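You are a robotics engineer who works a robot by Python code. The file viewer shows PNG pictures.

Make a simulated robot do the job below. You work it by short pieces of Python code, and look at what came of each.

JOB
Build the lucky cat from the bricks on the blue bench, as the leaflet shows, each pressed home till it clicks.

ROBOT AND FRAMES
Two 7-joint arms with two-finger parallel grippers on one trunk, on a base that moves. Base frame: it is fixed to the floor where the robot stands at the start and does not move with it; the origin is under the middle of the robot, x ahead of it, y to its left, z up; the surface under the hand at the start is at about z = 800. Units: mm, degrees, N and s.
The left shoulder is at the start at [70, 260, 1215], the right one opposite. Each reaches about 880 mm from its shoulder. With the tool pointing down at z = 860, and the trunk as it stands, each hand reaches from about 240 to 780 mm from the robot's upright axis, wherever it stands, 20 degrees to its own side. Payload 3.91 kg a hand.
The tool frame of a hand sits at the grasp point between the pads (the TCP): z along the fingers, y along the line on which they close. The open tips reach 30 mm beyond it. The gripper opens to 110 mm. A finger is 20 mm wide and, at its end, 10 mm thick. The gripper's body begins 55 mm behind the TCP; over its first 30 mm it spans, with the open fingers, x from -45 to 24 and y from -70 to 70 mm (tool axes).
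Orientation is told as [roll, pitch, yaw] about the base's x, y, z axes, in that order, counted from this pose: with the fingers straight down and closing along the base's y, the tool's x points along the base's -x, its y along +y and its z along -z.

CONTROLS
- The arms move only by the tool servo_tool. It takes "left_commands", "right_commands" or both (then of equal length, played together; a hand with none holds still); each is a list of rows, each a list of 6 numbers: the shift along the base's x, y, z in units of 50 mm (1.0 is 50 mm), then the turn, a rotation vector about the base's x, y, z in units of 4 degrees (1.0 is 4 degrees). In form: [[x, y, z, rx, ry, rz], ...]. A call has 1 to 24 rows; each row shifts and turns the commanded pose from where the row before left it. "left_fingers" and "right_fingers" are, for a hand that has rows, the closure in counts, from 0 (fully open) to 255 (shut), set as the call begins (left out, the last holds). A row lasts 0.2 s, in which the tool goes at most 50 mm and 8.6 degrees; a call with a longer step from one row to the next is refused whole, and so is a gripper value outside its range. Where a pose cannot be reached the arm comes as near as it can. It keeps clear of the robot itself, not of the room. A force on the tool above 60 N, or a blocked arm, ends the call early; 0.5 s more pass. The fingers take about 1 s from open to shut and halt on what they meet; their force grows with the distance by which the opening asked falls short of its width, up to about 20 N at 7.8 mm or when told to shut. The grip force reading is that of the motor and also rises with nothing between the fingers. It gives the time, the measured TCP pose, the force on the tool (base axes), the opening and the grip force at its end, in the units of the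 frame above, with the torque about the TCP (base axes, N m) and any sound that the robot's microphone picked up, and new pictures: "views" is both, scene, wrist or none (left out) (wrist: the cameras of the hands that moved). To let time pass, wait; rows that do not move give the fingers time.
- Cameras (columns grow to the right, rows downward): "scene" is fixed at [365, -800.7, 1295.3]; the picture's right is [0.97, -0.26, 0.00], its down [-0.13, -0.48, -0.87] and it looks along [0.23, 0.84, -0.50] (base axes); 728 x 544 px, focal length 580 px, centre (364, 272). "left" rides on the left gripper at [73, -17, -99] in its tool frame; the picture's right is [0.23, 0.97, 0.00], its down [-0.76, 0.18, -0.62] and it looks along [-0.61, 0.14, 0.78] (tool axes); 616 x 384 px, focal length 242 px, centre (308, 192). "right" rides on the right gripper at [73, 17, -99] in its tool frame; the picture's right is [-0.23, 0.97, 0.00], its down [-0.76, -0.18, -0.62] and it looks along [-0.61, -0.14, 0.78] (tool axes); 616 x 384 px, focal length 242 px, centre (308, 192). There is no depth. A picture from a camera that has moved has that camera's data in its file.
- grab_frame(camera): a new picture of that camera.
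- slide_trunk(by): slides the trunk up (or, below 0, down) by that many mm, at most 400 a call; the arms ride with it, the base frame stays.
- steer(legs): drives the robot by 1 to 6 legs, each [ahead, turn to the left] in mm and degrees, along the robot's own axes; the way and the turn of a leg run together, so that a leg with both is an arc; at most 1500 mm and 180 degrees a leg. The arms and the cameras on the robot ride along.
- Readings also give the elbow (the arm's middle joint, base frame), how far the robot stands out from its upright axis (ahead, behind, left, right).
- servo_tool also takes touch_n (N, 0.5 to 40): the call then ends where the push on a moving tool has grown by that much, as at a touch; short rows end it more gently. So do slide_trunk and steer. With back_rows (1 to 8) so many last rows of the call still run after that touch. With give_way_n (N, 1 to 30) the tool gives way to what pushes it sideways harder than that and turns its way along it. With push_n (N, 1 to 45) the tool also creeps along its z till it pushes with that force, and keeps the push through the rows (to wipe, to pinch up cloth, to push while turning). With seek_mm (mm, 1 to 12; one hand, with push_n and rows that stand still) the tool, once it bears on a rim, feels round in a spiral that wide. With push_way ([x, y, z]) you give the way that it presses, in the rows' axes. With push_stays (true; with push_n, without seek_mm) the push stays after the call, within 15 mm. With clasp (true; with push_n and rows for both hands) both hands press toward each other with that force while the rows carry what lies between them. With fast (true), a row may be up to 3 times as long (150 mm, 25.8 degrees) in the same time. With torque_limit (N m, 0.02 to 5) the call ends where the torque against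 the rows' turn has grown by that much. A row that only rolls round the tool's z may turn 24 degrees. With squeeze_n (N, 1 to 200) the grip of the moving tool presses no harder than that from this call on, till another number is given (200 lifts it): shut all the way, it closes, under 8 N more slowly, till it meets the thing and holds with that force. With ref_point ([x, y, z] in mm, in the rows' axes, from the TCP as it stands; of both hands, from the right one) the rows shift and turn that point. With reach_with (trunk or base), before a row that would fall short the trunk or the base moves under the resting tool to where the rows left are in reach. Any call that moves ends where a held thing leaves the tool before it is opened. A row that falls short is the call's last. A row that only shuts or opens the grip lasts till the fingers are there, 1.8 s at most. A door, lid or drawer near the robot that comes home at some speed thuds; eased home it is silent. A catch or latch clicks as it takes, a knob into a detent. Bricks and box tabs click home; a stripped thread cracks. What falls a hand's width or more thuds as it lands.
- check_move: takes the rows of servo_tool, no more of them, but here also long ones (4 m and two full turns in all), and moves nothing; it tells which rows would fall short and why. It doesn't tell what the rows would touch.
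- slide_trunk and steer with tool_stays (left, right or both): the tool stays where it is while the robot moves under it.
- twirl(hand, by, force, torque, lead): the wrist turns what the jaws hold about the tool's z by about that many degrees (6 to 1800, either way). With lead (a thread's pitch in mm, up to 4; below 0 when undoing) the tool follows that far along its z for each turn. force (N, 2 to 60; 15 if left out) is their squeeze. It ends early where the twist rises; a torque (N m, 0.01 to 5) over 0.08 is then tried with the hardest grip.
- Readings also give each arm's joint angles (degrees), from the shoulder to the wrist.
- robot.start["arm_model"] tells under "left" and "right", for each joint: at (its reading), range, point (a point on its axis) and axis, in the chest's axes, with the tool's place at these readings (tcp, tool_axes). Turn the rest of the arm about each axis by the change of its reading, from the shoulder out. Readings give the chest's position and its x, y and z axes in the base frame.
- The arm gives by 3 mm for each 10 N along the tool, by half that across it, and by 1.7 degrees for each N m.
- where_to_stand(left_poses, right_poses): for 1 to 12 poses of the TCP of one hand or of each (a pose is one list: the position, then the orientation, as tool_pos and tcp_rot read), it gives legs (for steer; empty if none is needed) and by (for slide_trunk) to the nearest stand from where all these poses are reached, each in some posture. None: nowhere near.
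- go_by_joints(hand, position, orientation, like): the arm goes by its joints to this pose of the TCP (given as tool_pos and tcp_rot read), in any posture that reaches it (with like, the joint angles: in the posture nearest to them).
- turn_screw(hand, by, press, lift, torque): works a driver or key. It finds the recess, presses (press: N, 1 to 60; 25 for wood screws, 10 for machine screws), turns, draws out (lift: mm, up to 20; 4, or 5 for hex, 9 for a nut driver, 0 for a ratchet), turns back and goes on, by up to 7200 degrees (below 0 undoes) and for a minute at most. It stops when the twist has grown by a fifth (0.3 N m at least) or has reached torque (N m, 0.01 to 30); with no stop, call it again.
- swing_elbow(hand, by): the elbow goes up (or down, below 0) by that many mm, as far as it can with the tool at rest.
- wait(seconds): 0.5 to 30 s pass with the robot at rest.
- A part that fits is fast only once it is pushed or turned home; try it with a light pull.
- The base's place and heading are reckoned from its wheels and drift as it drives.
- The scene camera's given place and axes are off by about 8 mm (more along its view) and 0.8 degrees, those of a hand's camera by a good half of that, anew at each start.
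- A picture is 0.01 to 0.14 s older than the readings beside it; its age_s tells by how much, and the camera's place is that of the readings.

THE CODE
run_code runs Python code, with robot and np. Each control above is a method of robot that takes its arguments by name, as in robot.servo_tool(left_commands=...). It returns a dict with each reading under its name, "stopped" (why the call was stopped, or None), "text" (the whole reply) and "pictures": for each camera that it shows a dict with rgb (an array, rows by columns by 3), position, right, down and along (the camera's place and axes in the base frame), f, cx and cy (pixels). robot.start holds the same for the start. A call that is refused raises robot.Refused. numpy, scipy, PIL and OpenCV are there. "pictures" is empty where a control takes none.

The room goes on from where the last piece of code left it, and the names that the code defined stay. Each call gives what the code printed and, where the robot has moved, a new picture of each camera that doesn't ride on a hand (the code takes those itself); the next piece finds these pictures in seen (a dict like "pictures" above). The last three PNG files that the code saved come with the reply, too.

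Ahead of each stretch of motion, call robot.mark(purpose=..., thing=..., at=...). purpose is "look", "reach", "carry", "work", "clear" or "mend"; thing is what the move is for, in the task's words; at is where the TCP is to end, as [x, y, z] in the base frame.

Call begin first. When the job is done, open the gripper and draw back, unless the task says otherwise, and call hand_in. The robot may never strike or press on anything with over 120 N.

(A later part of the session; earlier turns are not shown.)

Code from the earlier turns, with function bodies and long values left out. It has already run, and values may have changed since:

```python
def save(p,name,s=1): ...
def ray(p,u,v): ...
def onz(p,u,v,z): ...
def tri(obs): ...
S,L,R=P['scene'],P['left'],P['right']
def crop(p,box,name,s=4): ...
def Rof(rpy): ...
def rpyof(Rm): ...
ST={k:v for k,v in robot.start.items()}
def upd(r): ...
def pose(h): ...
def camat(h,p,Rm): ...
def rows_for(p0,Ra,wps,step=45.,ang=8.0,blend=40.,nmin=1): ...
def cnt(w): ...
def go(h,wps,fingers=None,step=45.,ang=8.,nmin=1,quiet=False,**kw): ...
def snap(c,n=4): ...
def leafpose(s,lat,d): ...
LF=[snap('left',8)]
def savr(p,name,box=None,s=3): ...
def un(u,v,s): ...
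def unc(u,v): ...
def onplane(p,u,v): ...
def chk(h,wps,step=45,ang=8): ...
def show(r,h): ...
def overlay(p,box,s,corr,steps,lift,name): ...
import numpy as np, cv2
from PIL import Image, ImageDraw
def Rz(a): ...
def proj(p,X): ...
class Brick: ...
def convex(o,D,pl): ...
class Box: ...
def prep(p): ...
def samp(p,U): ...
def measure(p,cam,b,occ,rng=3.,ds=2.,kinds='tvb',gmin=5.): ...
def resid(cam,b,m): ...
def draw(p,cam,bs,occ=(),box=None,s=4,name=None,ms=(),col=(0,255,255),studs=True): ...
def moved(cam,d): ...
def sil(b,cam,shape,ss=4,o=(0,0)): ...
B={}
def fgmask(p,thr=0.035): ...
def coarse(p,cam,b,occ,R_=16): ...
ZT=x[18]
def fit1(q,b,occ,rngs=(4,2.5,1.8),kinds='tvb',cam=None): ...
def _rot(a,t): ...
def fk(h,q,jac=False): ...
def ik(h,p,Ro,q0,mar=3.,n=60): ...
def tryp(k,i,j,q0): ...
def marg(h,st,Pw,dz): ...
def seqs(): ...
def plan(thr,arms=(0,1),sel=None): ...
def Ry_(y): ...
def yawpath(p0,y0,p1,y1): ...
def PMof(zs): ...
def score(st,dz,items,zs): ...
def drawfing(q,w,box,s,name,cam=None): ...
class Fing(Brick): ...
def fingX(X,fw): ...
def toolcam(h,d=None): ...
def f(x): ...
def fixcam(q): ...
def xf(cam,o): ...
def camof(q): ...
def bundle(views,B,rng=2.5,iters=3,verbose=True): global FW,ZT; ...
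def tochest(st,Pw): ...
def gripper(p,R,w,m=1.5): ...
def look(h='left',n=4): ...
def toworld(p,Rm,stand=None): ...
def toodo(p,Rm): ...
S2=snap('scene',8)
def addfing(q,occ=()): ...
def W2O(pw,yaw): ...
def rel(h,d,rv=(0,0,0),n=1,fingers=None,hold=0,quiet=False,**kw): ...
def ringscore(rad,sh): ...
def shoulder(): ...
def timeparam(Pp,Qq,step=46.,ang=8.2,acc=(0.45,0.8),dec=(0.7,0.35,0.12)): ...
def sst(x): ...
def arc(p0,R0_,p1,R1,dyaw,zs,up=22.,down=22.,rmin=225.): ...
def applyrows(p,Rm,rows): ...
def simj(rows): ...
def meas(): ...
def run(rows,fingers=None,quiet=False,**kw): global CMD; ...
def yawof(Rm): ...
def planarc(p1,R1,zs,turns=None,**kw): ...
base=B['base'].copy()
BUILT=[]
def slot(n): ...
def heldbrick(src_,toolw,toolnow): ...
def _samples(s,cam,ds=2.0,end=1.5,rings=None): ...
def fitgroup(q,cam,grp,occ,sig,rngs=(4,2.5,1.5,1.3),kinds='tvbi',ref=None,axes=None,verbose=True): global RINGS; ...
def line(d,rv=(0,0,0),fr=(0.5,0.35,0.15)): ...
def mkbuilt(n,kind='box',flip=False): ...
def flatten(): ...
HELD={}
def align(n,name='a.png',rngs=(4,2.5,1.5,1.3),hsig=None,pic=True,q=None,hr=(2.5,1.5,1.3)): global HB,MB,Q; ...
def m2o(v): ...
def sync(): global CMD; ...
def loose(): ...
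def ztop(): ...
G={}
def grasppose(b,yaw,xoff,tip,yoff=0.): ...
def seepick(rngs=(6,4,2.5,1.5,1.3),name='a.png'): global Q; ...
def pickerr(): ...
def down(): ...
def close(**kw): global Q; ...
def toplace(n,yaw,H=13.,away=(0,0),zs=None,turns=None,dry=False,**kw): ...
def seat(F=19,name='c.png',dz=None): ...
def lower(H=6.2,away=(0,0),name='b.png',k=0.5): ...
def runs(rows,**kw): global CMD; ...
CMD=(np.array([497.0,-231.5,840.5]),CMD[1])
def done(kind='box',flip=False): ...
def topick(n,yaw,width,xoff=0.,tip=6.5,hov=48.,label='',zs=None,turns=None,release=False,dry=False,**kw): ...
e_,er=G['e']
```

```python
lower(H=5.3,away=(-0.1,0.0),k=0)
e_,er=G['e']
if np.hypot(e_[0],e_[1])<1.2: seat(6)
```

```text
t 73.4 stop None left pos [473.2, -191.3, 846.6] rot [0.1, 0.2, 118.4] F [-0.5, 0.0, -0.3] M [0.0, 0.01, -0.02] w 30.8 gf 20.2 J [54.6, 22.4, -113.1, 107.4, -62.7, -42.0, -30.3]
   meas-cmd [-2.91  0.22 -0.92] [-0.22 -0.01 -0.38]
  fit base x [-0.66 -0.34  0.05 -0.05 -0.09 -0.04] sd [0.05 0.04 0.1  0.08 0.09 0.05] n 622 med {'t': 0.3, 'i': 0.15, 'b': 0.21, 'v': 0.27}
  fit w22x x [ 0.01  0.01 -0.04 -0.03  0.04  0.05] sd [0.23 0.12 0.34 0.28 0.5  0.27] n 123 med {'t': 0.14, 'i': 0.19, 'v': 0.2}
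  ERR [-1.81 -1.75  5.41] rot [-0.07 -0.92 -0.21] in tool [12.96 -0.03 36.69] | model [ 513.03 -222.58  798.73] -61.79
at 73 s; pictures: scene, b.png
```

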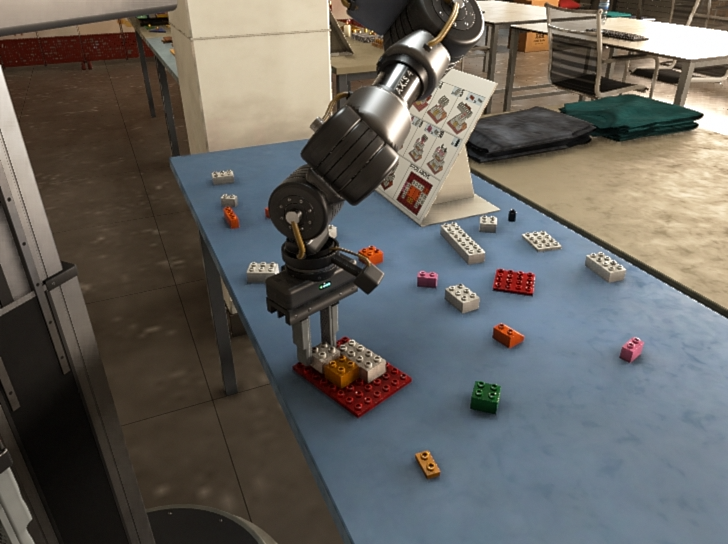

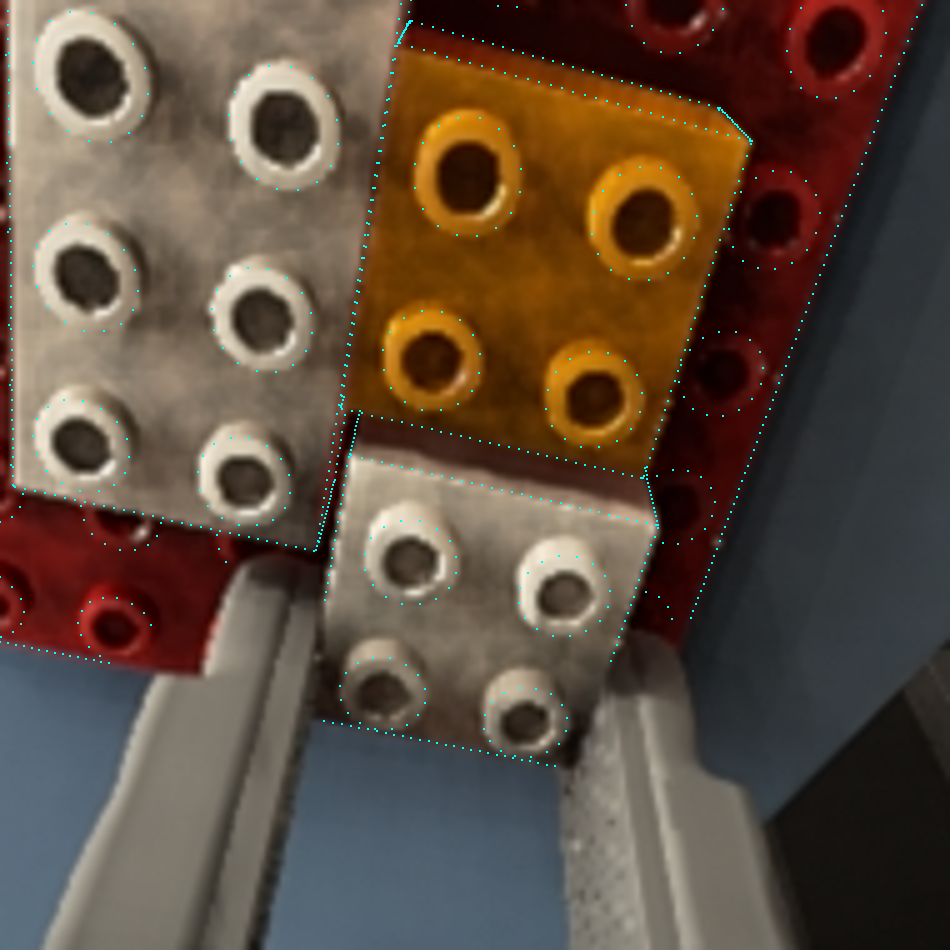

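```python
lower(H=5.2,away=(0.0,0.0),k=0.1)
e_,er=G['e']
if np.hypot(e_[0],e_[1])<1.0: seat(6)
```

```text
t 74.3 stop None left pos [477.6, -192.4, 847.6] rot [0.1, 0.2, 118.8] F [0.0, -0.6, 0.3] M [0.02, -0.01, -0.01] w 30.8 gf 20.1 J [54.7, 22.8, -112.9, 107.1, -62.4, -41.7, -30.6]
   meas-cmd [-0.68 -0.13  0.29] [-0.22 -0.01 -0.18]
  fit base x [ 0.85  1.1  -0.17 -0.04 -0.09 -0.24] sd [0.05 0.04 0.11 0.09 0.09 0.05] n 637 med {'t': 0.32, 'i': 0.18, 'b': 0.42, 'v': 0.34}
  fit w22x x [ 0.04  0.01 -0.05 -0.03  0.04  0.04] sd [0.27 0.12 0.36 0.28 0.54 0.26] n 115 med {'t': 0.15, 'i': 0.22, 'v': 0.23}
  ERR [-0.04  0.26  5.23] rot [-0.11 -0.97  0.56] in tool [13.   -0.01 36.63] | model [ 514.32 -222.94  798.51] -62.03
 t 75.5 stop stopped in row 4 (left hand): the force on the tool changed by as much as was asked; the commanded pose now lies on the row's line, as far along as the tool got left pos [476.4, -191.9, 845.1] rot [0.0, 0.2, 118.3] F [-0.6, 0.0, -0.7] M [-0.01, 0.02, 0.01] w 30.8 gf 19.9 J [54.6, 22.7, -113.0, 106.8, -62.2, -41.7, -31.3]
   >> stopped in row 4 (left hand): the force on the tool changed by as much as was asked; the commanded pose now lies on the row's line, as far along as the tool got
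   meas-cmd [-1.67  0.53  8.59] [-0.18 -0.1  -0.12]
  fit base x [-0.75 -0.32 -0.83 -0.1  -0.12  0.12] sd [0.05 0.04 0.1  0.09 0.09 0.05] n 640 med {'t': 0.28, 'i': 0.16, 'b': 0.3, 'v': 0.35}
  fit w22x x [-0.06 -0.   -0.21 -0.02 -0.26 -0.01] sd [0.32 0.13 0.43 0.36 0.69 0.26] n 115 med {'t': 0.16, 'i': 0.23, 'v': 0.57}
  ERR [0.25 0.06 3.88] rot [-0.15 -0.69 -0.04] in tool [12.89 -0.01 36.49] | model [ 513.72 -222.39  797.86] -61.91
at 76 s; pictures: scene, b.png, c.png
```

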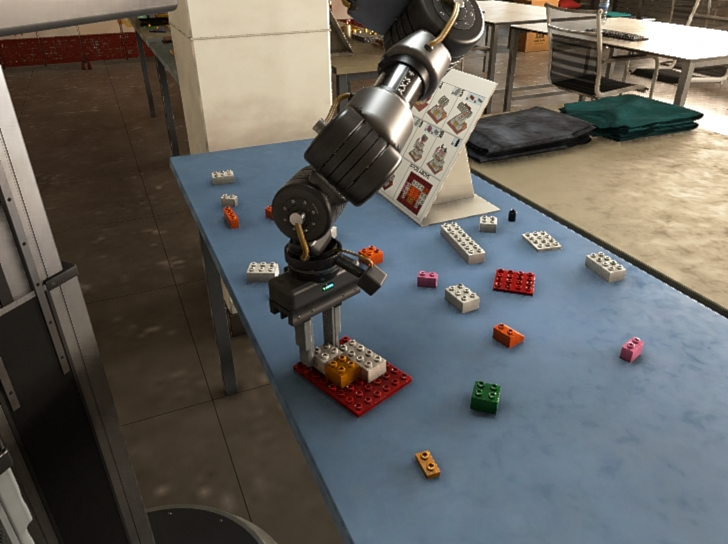

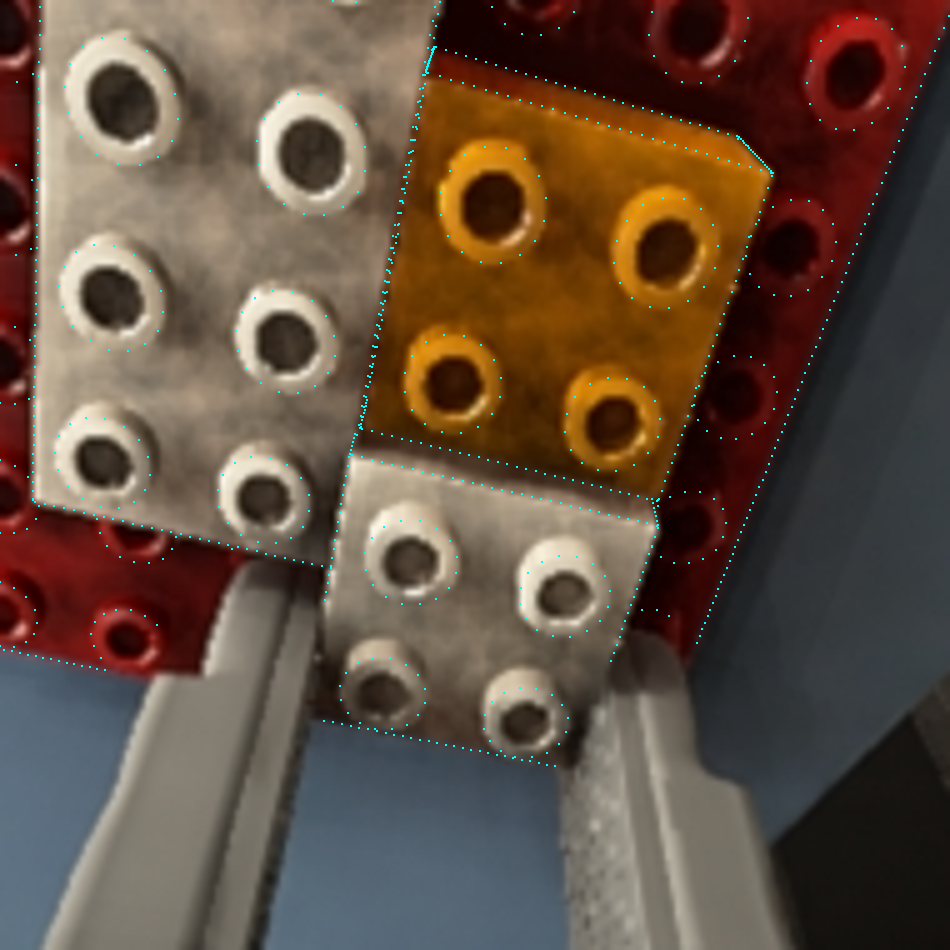

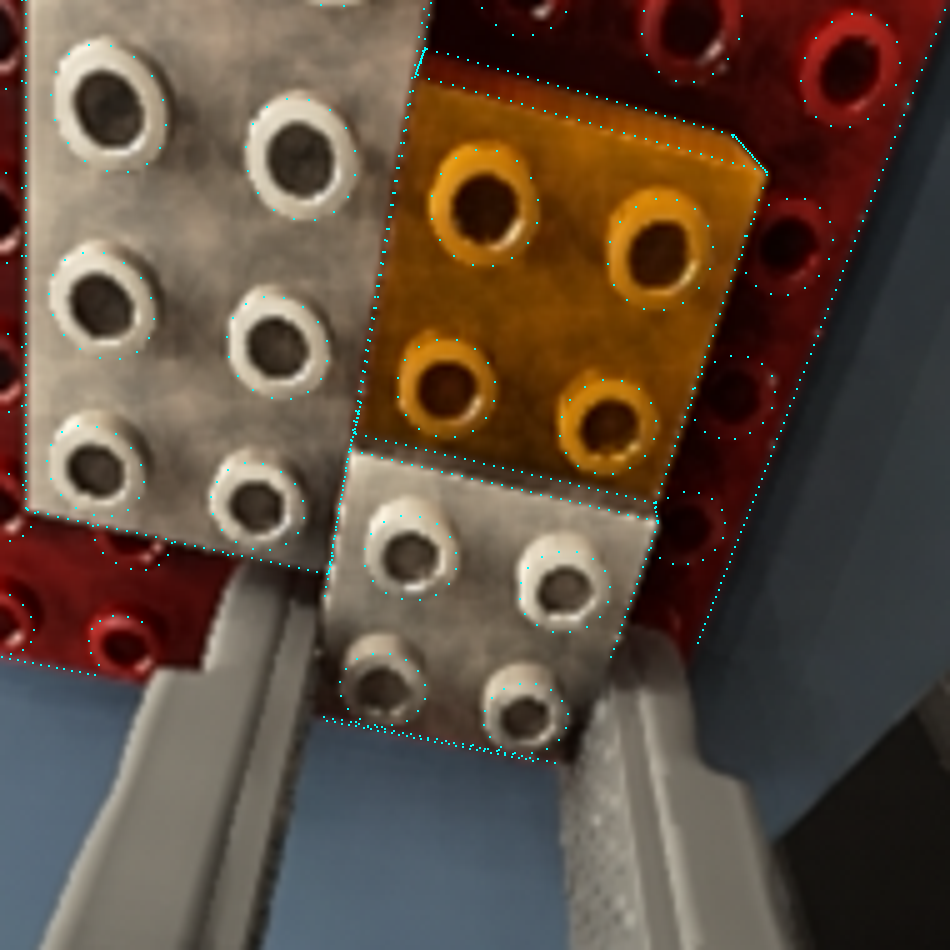

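```python
def push(F,name='c.png',see=True):
    n=int(np.ceil((F*.33+6)/1.5));r=runs(line([0,0,-1.5*n],fr=[1/n]*n),touch_n=F)
    if see: G['e']=align(G['slot'],name=name,rngs=(3,2.5,1.5,1.3),hsig=[1.5,.5,2,.4,3,.4],hr=(3,2.5,1.5,1.3))
    return r
r=push(11)
```

```text
t 77.5 stop stopped in row 7 (left hand): the force on the tool changed by as much as was asked; the commanded pose now lies on the row's line, as far along as the tool got left pos [476.0, -192.1, 841.3] rot [-0.1, 0.2, 118.3] F [0.7, -0.5, 0.3] M [0.02, -0.01, -0.01] w 30.7 gf 20.1 J [54.1, 22.8, -113.0, 106.1, -61.4, -41.9, -32.3]
   >> heard: click
   >> stopped in row 7 (left hand): the force on the tool changed by as much as was asked; the commanded pose now lies on the row's line, as far along as the tool got
   meas-cmd [-2.07  0.33  6.7 ] [-0.13 -0.18 -0.12]
  fit base x [-0.26 -0.01 -0.75 -0.07 -0.14  0.  ] sd [0.04 0.04 0.1  0.08 0.09 0.05] n 649 med {'t': 0.35, 'i': 0.17, 'b': 0.25, 'v': 0.29}
  fit w22x x [-0.35  0.12  0.31 -0.07 -0.25  0.02] sd [0.36 0.14 0.47 0.36 0.69 0.27] n 108 med {'t': 0.18, 'i': 0.22, 'v': 0.36}
  ERR [-0.13 -0.15 -0.16] rot [-0.22 -0.43 -0.02] in tool [12.49  0.13 36.85] | model [ 513.6  -222.18  797.95] -61.91
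at 77 s; pictures: scene, c.png
```

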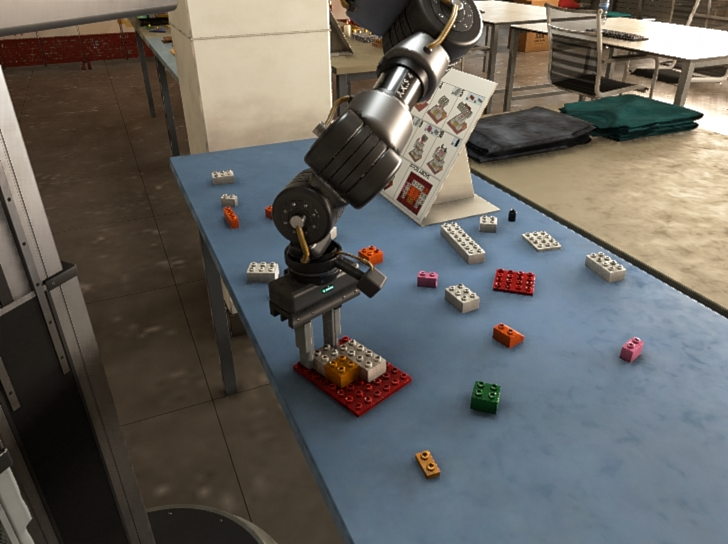

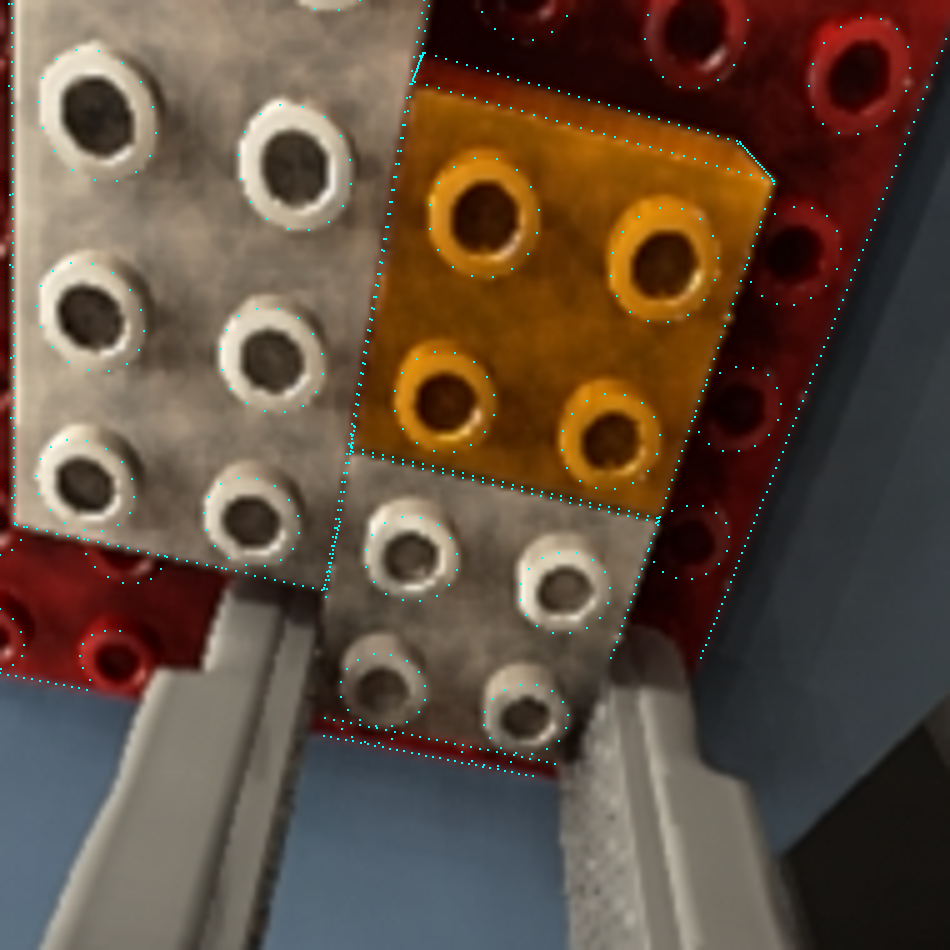

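```python
done()
crop(S2,(330,35,530,240),'a.png',6)
cS=camof(S2)
def armspheres(q,w=50):
    p,Ro,J,PT=fk('left',q,True);AX=J[3:].T/300;A_=np.array(ST['chest axes']);c=np.array(ST['chest position']);S_=[]
    el=PT[3];p5=PT[4];p6=PT[5]
    for t in np.linspace(0,1,6): S_.append((PT[1]+(el-PT[1])*t,58))
    for t in np.linspace(0,1,6): S_.append((el+(p5-el)*t,48))
    for t in(-22,0,22): S_.append((p5+AX[4]*t,48))
    for t in(-12,12): S_.append((p6+AX[5]*t,46))
    for z in(-150,-125): S_.append((p+Ro@[0,0,z],46))
    for y in(-45,-15,15,45):
        for x_ in(-18,0):
            for z in(-80,-100): S_.append((p+Ro@[x_,y,z],30))
    S_.append((p+Ro@[88,-20,-115],30));S_.append((p+Ro@[55,-10,-125],20))
    for sg in(1,-1):
        for z in(20,0,-20,-40): S_.append((p+Ro@[0,sg*(w/2+7),z],13))
    C=np.array([s[0] for s in S_])@A_+c;C=np.array([toworld(x,np.eye(3))[0] for x in C])
    return C,np.array([s[1] for s in S_])
sc=snap('scene',1);im=Image.fromarray(sc['rgb']).resize((1456,1088),Image.BICUBIC);d=ImageDraw.Draw(im)
C,Rr=armspheres(ST['left_joint angles'],31)
for c,r_ in zip(C,Rr):
    u=proj(cS,c)*2;rp=2*580*r_/((c-cS['position'])@cS['along']);d.ellipse([u[0]-rp,u[1]-rp,u[0]+rp,u[1]+rp],outline=(0,255,255))
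im.crop((400,0,1100,850)).save('b.png')
```

```text
at 77 s; pictures: a.png, b.png
```

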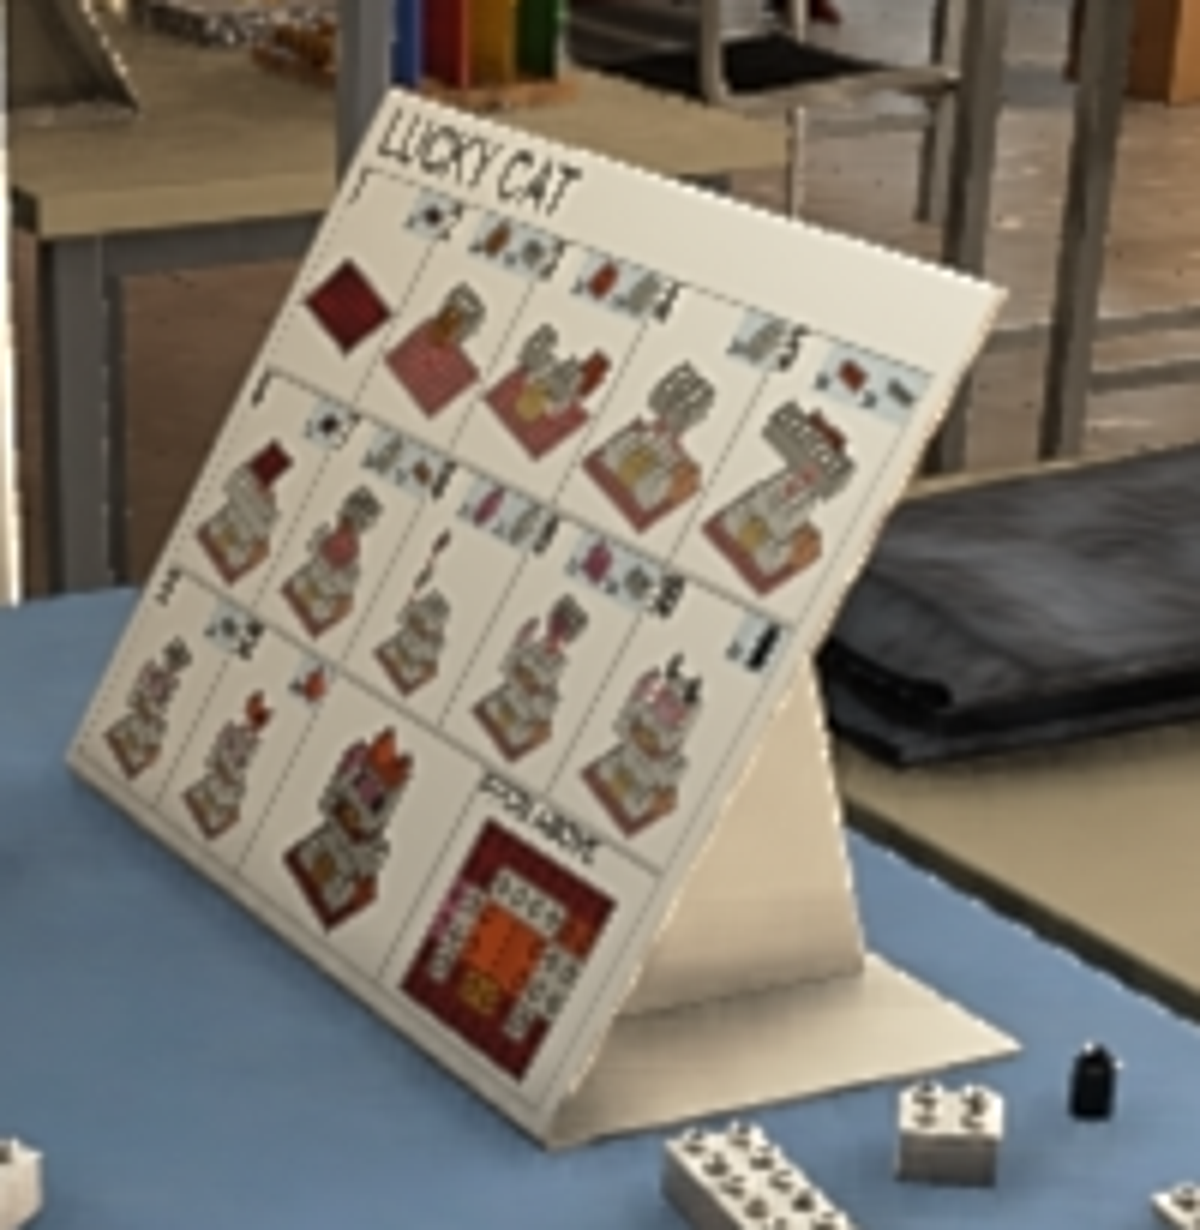

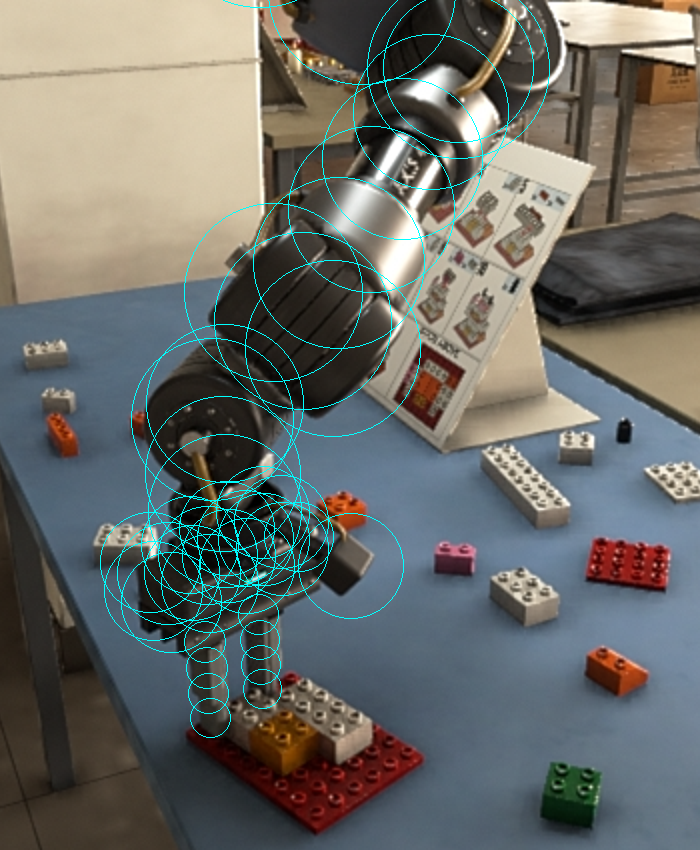

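```python
uv=lambda a,b:(330+a/6,35+b/6)
BR=tri([(cS,*uv(548,1147)),(camof(L),511/2,344/2)]);BL=tri([(cS,*uv(67,762)),(camof(L),987/2,373/2)])
TR=tri([(cS,*uv(1003,291)),(camof(LF[1]),*un(130*4.5+1267,130*4.5+35,4.5))]);TL=tri([(cS,*uv(391,87)),(camof(LF[0]),*un(207,426,2.5))])
for a in(BR,BL,TR,TL): print(a)
FC=onz(cS,*uv(1021,1046),ZT+1);SB=onz(cS,*uv(864,972),ZT+1);print(FC,SB)
BR,BL,TR,TL=[a[0] for a in(BR,BL,TR,TL)]
uu,vv=np.meshgrid(np.linspace(0,1,60),np.linspace(0,1,50));uu=uu.ravel()[:,None];vv=vv.ravel()[:,None]
LEAF=(BR*(1-uu)+BL*uu)*(1-vv)+(TR*(1-uu)+TL*uu)*vv
from scipy.spatial import cKDTree
LT=cKDTree(np.vstack([LEAF,np.linspace(SB,SB+[-30,0,180],20)]))
def clearance(Qs,w=50):
    best=(1e9,)
    for i,q in enumerate(Qs):
        C,Rr=armspheres(q,w);d_=LT.query(C)[0]-Rr
        if d_.min()<best[0]: best=(round(float(d_.min()),1),i,int(d_.argmin()))
    return best
b=B['w22y'];print(b.c,b.yaw)
for k in(-2,-1,0,1):
    yaw=b.yaw+90*k
    p,Rt=toodo(*grasppose(b,yaw,-11.5,6.5))
    rows,fast,ok=planarc(p+[0,0,48],Rt,905,up=26);Qs,en=simj(rows+line([0,0,-48]));print(round(yaw),p,clearance(Qs),Qs[-1].round(),en)
```

```text
(array([761.25, 177.11, 801.26]), [array([ 0., -0.]), array([ 0., -0.])])
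(array([697.79, 597.93, 800.73]), [array([-0.3,  0.2]), array([-0.2,  0.4])])
(array([ 907.2 ,  198.65, 1062.67]), [array([-0.2,  0.5]), array([-0.,  1.])])
(array([ 845.11,  616.01, 1063.98]), [array([-0.2,  0.3]), array([-0.2,  0.8])])
[950.94 210.66 799.65] [926.9  288.6  799.65]
[883.16 131.15 798.65] 153.63297101379243
plan: rows 24 fast True dyaw 215 ikerr 0.5 end J [ 50.  65. -89.  56. -51.   5.  96.] | every row is in reach
-26 [872.31 133.7  835.15] (-5.4, 21, 34) [ 46.  58. -91.  44. -46.  10.  94.] 0.26868852524284503
plan: rows 16 fast False dyaw -55 ikerr 0.1 end J [  66.   62. -119.   59.  -39.   13. -160.] | every row is in reach
64 [877.47 118.28 835.15] (2.4, 16, 31) [  57.   56. -119.   48.  -33.   18. -159.] 0.24130199300159283
plan: rows 16 fast False dyaw 35 ikerr 0.1 end J [  60.   61. -109.   51.  -45.   14.  -78.] | every row is in reach
154 [892.89 123.44 835.15] (-1.5, 13, 20) [  53.   53. -110.   37.  -39.   21.  -78.] 0.36041009674320695
plan: rows 19 fast False dyaw 125 ikerr 0.1 end J [ 55.  63. -99.  51. -48.  11.   7.] | every row is in reach
244 [887.73 138.86 835.15] (-18.5, 14, 35) [  50.   55. -101.   36.  -43.   18.    5.] 0.3858419049234058
at 77 s; pictures: scene
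```

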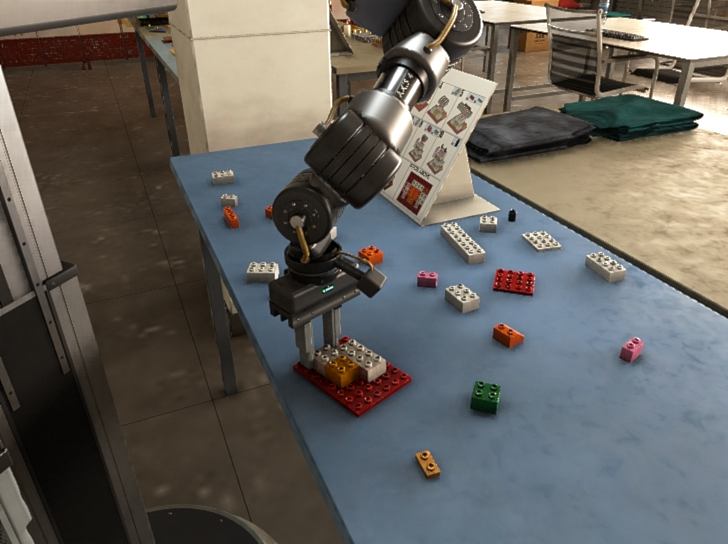

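```python
def grasppose(b,yaw,xoff,tip,pitch=0.):
    Rt=Rof([0,pitch,yaw]);tipc=b.c+[0,0,tip+10*abs(np.sin(np.radians(pitch)))]-Ry_(yaw)[:,0]*xoff
    return tipc-Rt[:,2]*30,Rt
def topick(n,yaw,width,xoff=0.,tip=6.5,hov=48.,label='',zs=None,turns=None,release=False,dry=False,pitch=0.,side=(0,0),via=None,**kw):
    b=B[n];pw,Rw=grasppose(b,yaw,xoff,tip,pitch);p,Rt=toodo(pw,Rw)
    rows,fast,ok=planarc(p+[side[0],side[1],hov],Rt,zs or max(ztop()+30+25,p[2]+hov+8),turns,**kw)
    Qs,en=simj(rows+line([-side[0],-side[1],-hov]));cl=clearance(Qs,width);print('  leaflet clearance',cl,'J at grasp',Qs[-1].round(),'j7 max',np.abs(Qs[:,6]).max().round())
    if dry or not ok or cl[0]<8: return False
    G.update(n=n,dy=yaw-b.yaw,xoff=xoff,tip=tip,width=width,label=label,pitch=pitch,want=Rw.T@(b.c-pw))
    if release:
        robot.mark(purpose='clear',thing=G.get('last',label),at=[float(x) for x in CMD[0]])
        run([[0]*6],fingers=cnt(width if release is True else release),quiet=True)
    robot.mark(purpose='reach',thing=label,at=[float(x) for x in p]);G['last']=label
    run(rows,fingers=cnt(width),fast=fast)
    seepick();return True
def pickerr(): return pose('left')[1]@(G['in']-G['want'])
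def down(k=0.5):
    d=pickerr()+k*np.clip((Q['tool'][0]-CMD[0])*[1,1,0],-3,3)
    run(line(d*[1,1,.45],(0,0,-G['eyaw']),fr=(1,))+line(d*[0,0,.55],fr=(.6,.3,.1)));seepick((3,2.5,1.5,1.3),'b.png');G['le']=G['in']-G['want'];print('  left over',G['le']);return G['le']
def toplace(n,yaw,H=13.,away=(0,0),zs=None,turns=None,dry=False,pre=None,**kw):
    global CMD
    Rt=Rof([0,G['pitch'],yaw]);h=HELD['b'];seat=base.W(slot(n))-Rt@h.c
    p,Ro=toodo(seat+base.R@[away[0],away[1],H],Rt);G.update(slot=n,yaw=yaw)
    rows,fast,ok=planarc(p,Ro,zs or max(ztop()+h.c[2]+22,p[2]+10),turns,**kw)
    Qs,en=simj(rows);cl=clearance(Qs,32);print('  leaflet clearance',cl,'j7 max',np.abs(Qs[:,6]).max().round())
    if dry or not ok or cl[0]<8: return False
    robot.mark(purpose='carry',thing=G['label'],at=[float(x) for x in toodo(seat,Rt)[0]])
    run(rows,fast=fast)
    G['e']=align(n,rngs=(6,4,2.5,1.5,1.3));return True
for yaw,pt_ in((b.yaw-90,-10),(b.yaw-90,-15),(b.yaw,-12),(b.yaw,-18)):
    print(yaw,pt_);topick('w22y',yaw,46,xoff=-11.5,pitch=pt_,hov=40,dry=True,up=26)
```

```text
63.63297101379243 -10
plan: rows 15 fast False dyaw -55 ikerr 0.1 end J [  68.   59. -125.   64.  -41.    1. -154.] | every row is in reach
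  leaflet clearance (18.2, 16, 31) J at grasp [  62.   54. -124.   55.  -36.    5. -153.] j7 max 154.0
63.63297101379243 -15
plan: rows 15 fast False dyaw -55 ikerr 0.5 end J [  69.   58. -126.   66.  -43.   -4. -151.] | every row is in reach
  leaflet clearance (26.2, 17, 31) J at grasp [  63.   53. -126.   57.  -39.   -1. -150.] j7 max 151.0
153.63297101379243 -12
plan: rows 15 fast False dyaw 35 ikerr 0.3 end J [  58.   41. -134.   16.  -47.   48.  -76.] | every row is in reach
  leaflet clearance (26.9, 12, 20) J at grasp [  52.   38. -146.   12.  -25.   56.  -55.] j7 max 84.0
153.63297101379243 -18
plan: rows 15 fast False dyaw 35 ikerr 80.5 end J [  57.   38. -146.   12.  -43.   59.  -69.] | left hand would fall short: row 14 (row 14: joint 3 at its end (1 is at the shoulder); short by 12.0 mm and 1.0 degrees; another posture of the arm reaches the last pose; with reach_with the robot looks for a place from which the rows are in reach)
  leaflet clearance (33.2, 13, 20) J at grasp [  53.   37. -146.   12.  -33.   57.  -60.] j7 max 84.0
at 77 s; pictures: scene
```

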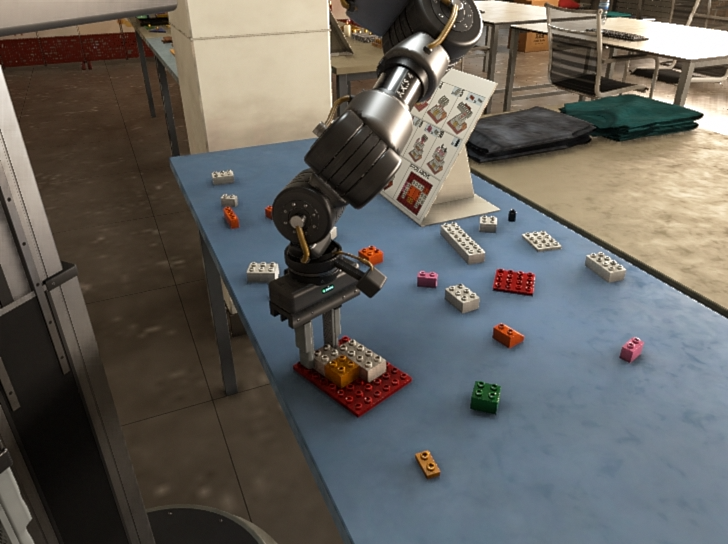

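```python
ok=topick('w22y',B['w22y'].yaw-90,46,xoff=-11.5,tip=6,pitch=-13,hov=40,up=26,label='white 2x2 brick',release=True)
print(clearance([ST['left_joint angles']],46))
```

```text
plan: rows 15 fast False dyaw -55 ikerr 0.1 end J [  69.   58. -125.   65.  -42.   -2. -152.] | every row is in reach
  leaflet clearance (23.0, 17, 31) J at grasp [  62.   53. -125.   56.  -38.    2. -152.] j7 max 152.0
 t 81.5 stop None left pos [872.1, 112.7, 878.5] rot [0.0, -12.8, 63.4] F [0.5, 0.3, -0.7] M [-0.01, 0.04, 0.02] w 46.6 gf 0.0 J [68.6, 59.0, -124.5, 65.7, -42.7, -2.6, -152.0]
   meas-cmd [-2.36  0.46  2.37] [-0.18  0.09 -0.1 ]
  fit w22y x [ 0.81 -1.1   0.16 -0.02  0.01 -0.11] sd [0.09 0.37 0.43 0.14 0.15 0.35] n 167 med {'t': 0.11, 'b': 0.56, 'i': 0.31, 'v': 0.26}
  brick in tool [-1.98 -0.79 81.83] yaw err 0.01 world [882.93 132.5  798.81] 153.5
(25.7, 0, 31)
at 82 s; pictures: scene, a.png
```

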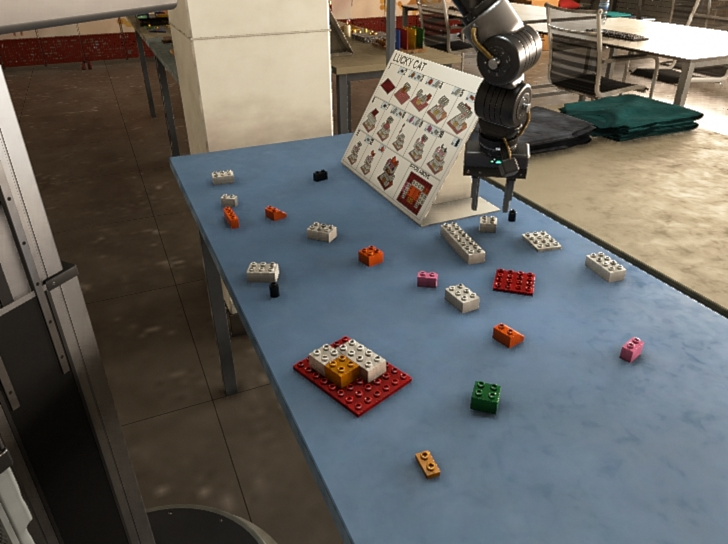

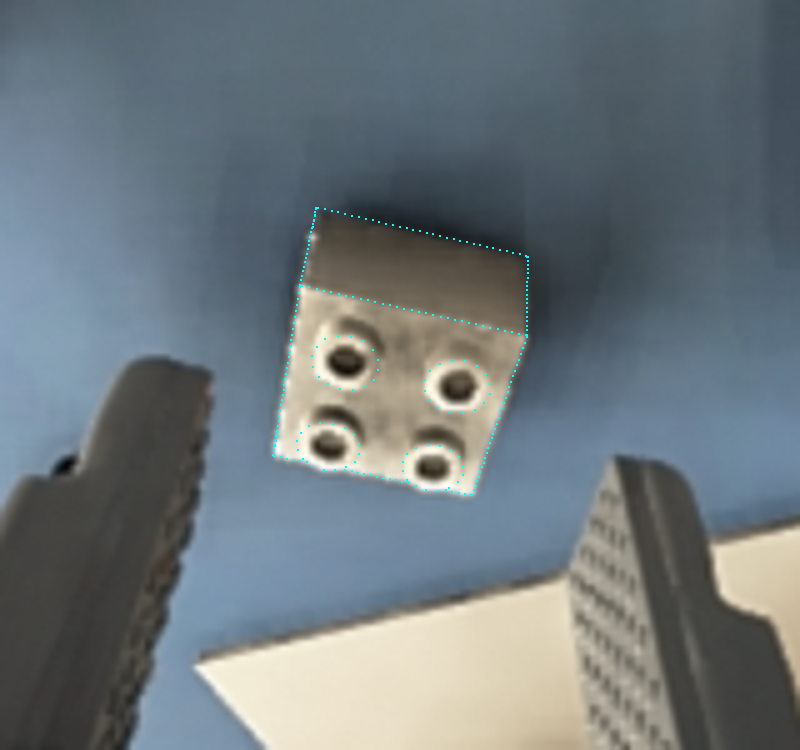

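```python
le=down()
if -1.8<le[0]<0.7 and abs(le[1])<4 and abs(le[2])<1.6:
    close()
    if toplace('w22b',base.yaw+180,H=30,away=(2.5,-2.5)):
        e_,er=G['e']
        if np.abs(er).max()<2 and np.abs(e_[:2]).max()<7: lower(away=(1.5,-1.5),H=6.5)
```

```text
t 82.8 stop None left pos [873.9, 112.4, 835.2] rot [0.0, -12.8, 63.4] F [-0.4, 0.3, -0.3] M [-0.02, 0.01, 0.01] w 46.6 gf 0.1 J [61.4, 53.4, -124.2, 55.5, -37.7, 1.7, -152.2]
   meas-cmd [-1.28 -1.26  0.88] [-0.18  0.09 -0.09]
  fit w22y x [ 0.93 -1.34 -0.74  0.02  0.01 -0.36] sd [0.09 0.41 0.34 0.14 0.15 0.34] n 168 med {'t': 0.14, 'b': 0.25, 'i': 0.32, 'v': 0.38}
  brick in tool [-10.3    1.03  39.84] yaw err 0.35 world [882.93 132.77 797.91] 153.3
  left over [-0.95  1.03 -0.78]
 t 83.8 stop None left pos [873.6, 112.2, 837.4] rot [0.0, -12.8, 63.4] F [0.2, 0.4, 1.1] M [-0.02, 0.02, 0.03] w 30.9 gf 19.5 J [61.5, 53.4, -124.2, 55.5, -37.7, 1.7, -152.2]
   meas-cmd [-1.58 -1.46  3.08] [-0.18  0.09 -0.09]
  fit w22y x [-0.34  0.05  0.17  0.03  0.12  0.03] sd [0.33 0.16 0.43 0.28 0.4  0.33] n 96 med {'t': 0.18, 'b': 0.16, 'i': 0.3}
  held [-10.61   0.04  40.03]
plan: rows 16 fast False dyaw 54 ikerr 0.4 end J [  61.   12. -105.   83.  -75.  -16.  -40.] | every row is in reach
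  leaflet clearance (22.3, 0, 31) j7 max 152.0
 t 87.4 stop None left pos [519.2, -281.2, 873.9] rot [0.5, -12.8, 117.8] F [0.2, 0.8, -0.7] M [-0.02, -0.01, 0.0] w 30.8 gf 19.9 J [65.4, 10.4, -112.8, 84.8, -68.3, -11.2, -36.4]
   meas-cmd [-1.95 -1.08  2.23] [-0.4   0.34 -0.05]
  fit base x [-0.47 -0.5  -0.53 -0.24  0.06  0.21] sd [0.17 0.06 0.21 0.11 0.11 0.08] n 566 med {'t': 0.3, 'b': 0.73, 'i': 0.22, 'v': 0.28}
  fit w22y x [ 0.14 -0.   -0.03 -0.02  0.4   0.02] sd [0.34 0.16 0.49 0.28 0.4  0.31] n 98 med {'t': 0.09, 'b': 0.1, 'i': 0.29}
  ERR [ 3.69 -3.94 31.37] rot [-0.13 -0.63 -0.44] in tool [-10.37   0.04  40.08] | model [ 512.77 -222.01  798.09] -61.7
 t 89.0 stop None left pos [521.1, -278.9, 848.6] rot [0.4, -12.8, 118.1] F [-0.5, -1.3, 0.6] M [0.04, 0.03, 0.04] w 30.8 gf 20.6 J [63.0, 9.9, -113.9, 80.4, -65.7, -11.6, -39.5]
   meas-cmd [-0.54 -1.33  1.8 ] [-0.36  0.25 -0.21]
  fit base x [ 0.19  0.25 -0.59 -0.24  0.03 -0.2 ] sd [0.17 0.06 0.17 0.1  0.11 0.09] n 559 med {'t': 0.44, 'b': 0.86, 'i': 0.27, 'v': 0.22}
  fit w22y x [ 0.09  0.05 -0.16 -0.03 -0.15 -0.02] sd [0.34 0.16 0.48 0.28 0.41 0.3 ] n 98 med {'t': 0.11, 'b': 0.1, 'i': 0.3}
  ERR [ 1.75 -1.36  6.37] rot [-0.2  -0.41  0.18] in tool [-10.32   0.11  39.89] | model [ 513.18 -222.06  798.01] -61.9
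at 89 s; pictures: scene, a.png, b.png
```

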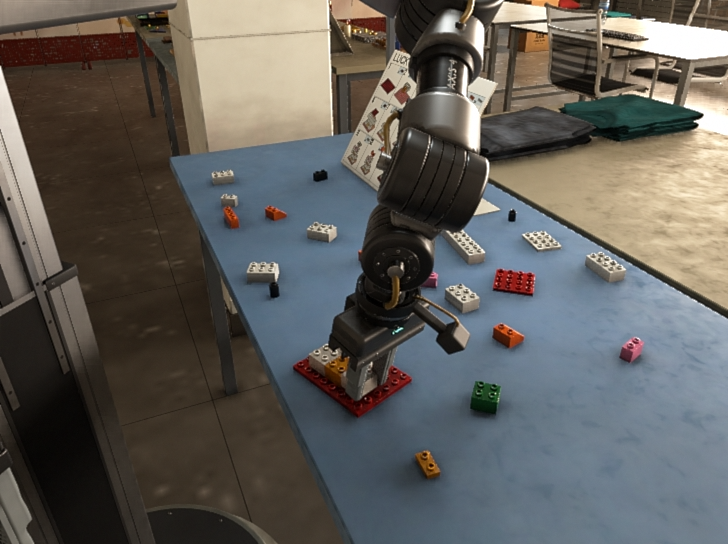

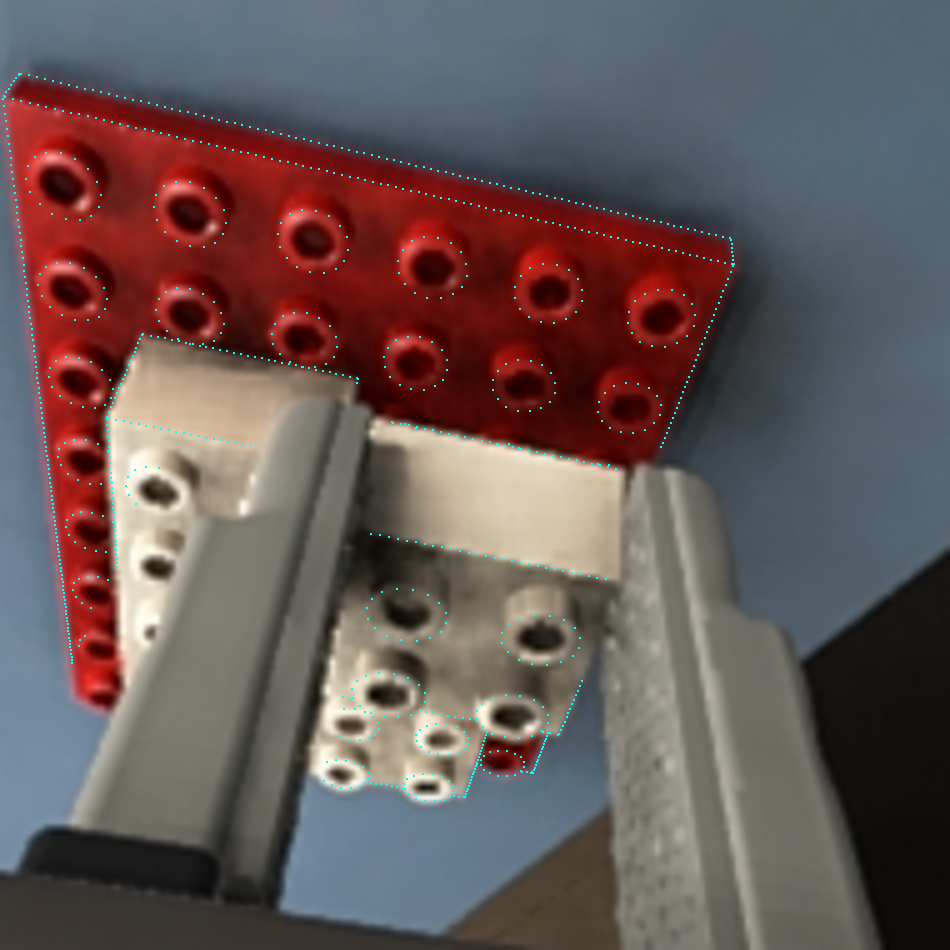

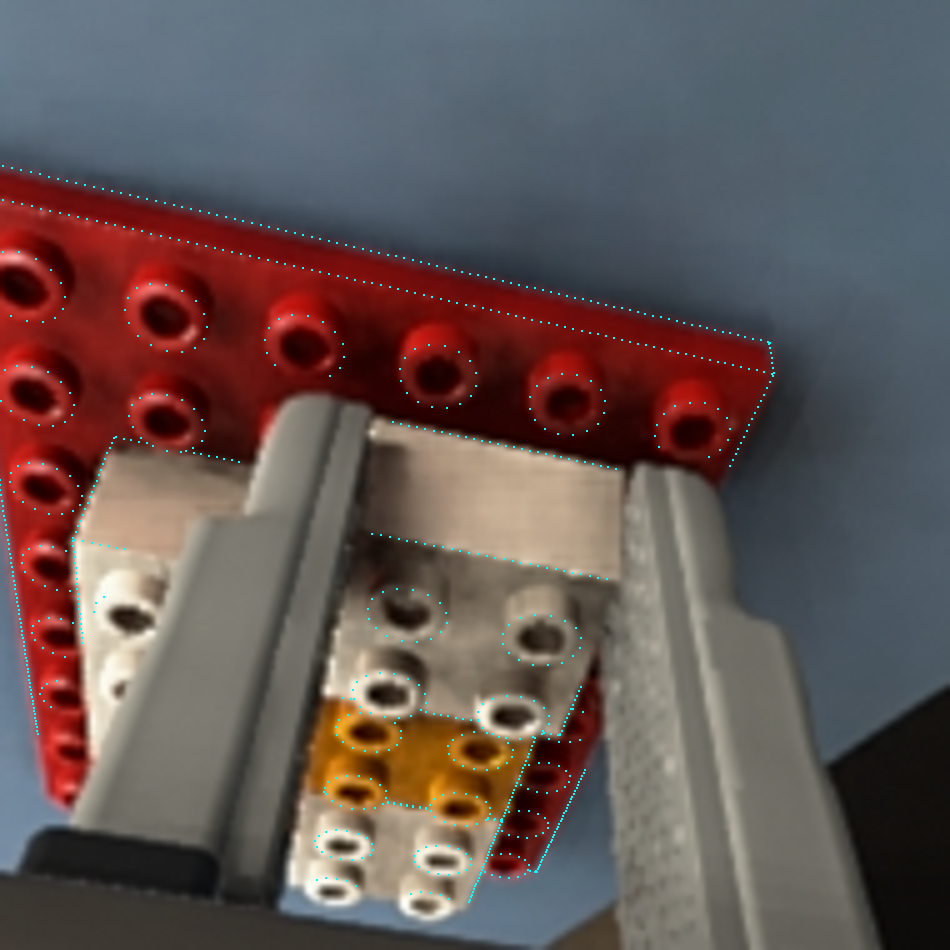

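```python
def clicked(r): return 'click' in r['text']
def settle(F,H=5.3,away=(0,0),tol=0.9,tries=2):
    for i in range(tries):
        e_,er=G['e']
        if np.hypot(e_[0]-away[0],e_[1]-away[1])<tol*.7 and e_[2]<7: break
        lower(H=H,away=away,k=0)
        e_,er=G['e']
        if np.hypot(e_[0]-away[0],e_[1]-away[1])<tol: break
    e_,er=G['e']
    if np.hypot(e_[0],e_[1])<tol+.3:
        r=seat(F);print('CLICK' if clicked(r) else 'no click');return r
r=settle(13)
```

```text
t 89.7 stop None left pos [521.4, -275.7, 847.6] rot [0.4, -12.8, 118.1] F [-0.5, -0.4, -0.6] M [-0.01, 0.01, 0.01] w 30.8 gf 19.9 J [62.8, 10.0, -114.0, 80.3, -65.6, -11.7, -39.7]
   meas-cmd [-0.62 -0.31  1.88] [-0.36  0.25 -0.03]
  fit base x [-0.47  1.02  0.14 -0.24  0.04  0.15] sd [0.17 0.06 0.17 0.1  0.11 0.09] n 553 med {'t': 0.37, 'b': 0.91, 'i': 0.27, 'v': 0.23}
  fit w22y x [ 0.06 -0.02 -0.09 -0.03 -0.05 -0.01] sd [0.34 0.17 0.49 0.28 0.4  0.31] n 98 med {'t': 0.11, 'b': 0.09, 'i': 0.37}
  ERR [ 0.74 -0.82  5.02] rot [-0.2  -0.34  0.11] in tool [-10.27   0.1   39.79] | model [ 513.74 -221.18  798.75] -61.75
 t 90.5 stop None left pos [521.0, -274.7, 846.3] rot [0.4, -12.9, 117.7] F [0.9, 0.3, 0.0] M [0.01, 0.0, 0.02] w 30.8 gf 20.5 J [62.8, 10.2, -114.1, 80.7, -65.5, -11.9, -39.9]
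   meas-cmd [-1.39 -0.35  0.3 ] [-0.27  0.3  -0.32]
  fit base x [-0.96 -0.52 -0.06 -0.24  0.05 -0.2 ] sd [0.16 0.06 0.16 0.1  0.11 0.08] n 546 med {'t': 0.27, 'b': 0.81, 'i': 0.32, 'v': 0.46}
  fit w22y x [ 0.03  0.   -0.06 -0.02  0.01 -0.02] sd [0.34 0.16 0.48 0.28 0.4  0.31] n 99 med {'t': 0.11, 'b': 0.08, 'i': 0.34}
  ERR [-0.12 -0.26  4.79] rot [-0.22 -0.47 -0.12] in tool [-10.24   0.11  39.74] | model [ 512.93 -220.59  798.55] -61.95
 t 92.5 stop stopped in row 7 (left hand): the force on the tool changed by as much as was asked; the commanded pose now lies on the row's line, as far along as the tool got left pos [522.8, -276.4, 841.2] rot [-0.1, -13.1, 117.9] F [0.1, 0.4, 0.4] M [-0.04, -0.06, 0.0] w 30.8 gf 19.7 J [62.5, 9.5, -114.4, 79.1, -65.6, -11.6, -40.4]
   >> heard: click
   >> stopped in row 7 (left hand): the force on the tool changed by as much as was asked; the commanded pose now lies on the row's line, as far along as the tool got
   meas-cmd [ 0.12 -2.07  7.5 ] [ 0.13 -0.04 -0.35]
  fit base x [ 1.56  1.08 -1.21 -0.24  0.02 -0.04] sd [0.16 0.06 0.14 0.1  0.1  0.09] n 538 med {'t': 0.28, 'b': 0.77, 'i': 0.34, 'v': 0.44}
  fit w22y x [-0.27  0.04  0.35 -0.03 -0.1  -0.02] sd [0.44 0.17 0.63 0.35 0.44 0.3 ] n 100 med {'t': 0.08, 'b': 0.07, 'i': 0.25}
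  ERR [-0.12 -0.1   0.18] rot [ 0.18  0.06 -0.04] in tool [-10.53   0.17  40.07] | model [ 514.62 -221.46  797.39] -61.99
CLICK
at 93 s; pictures: scene, b.png, c.png
```

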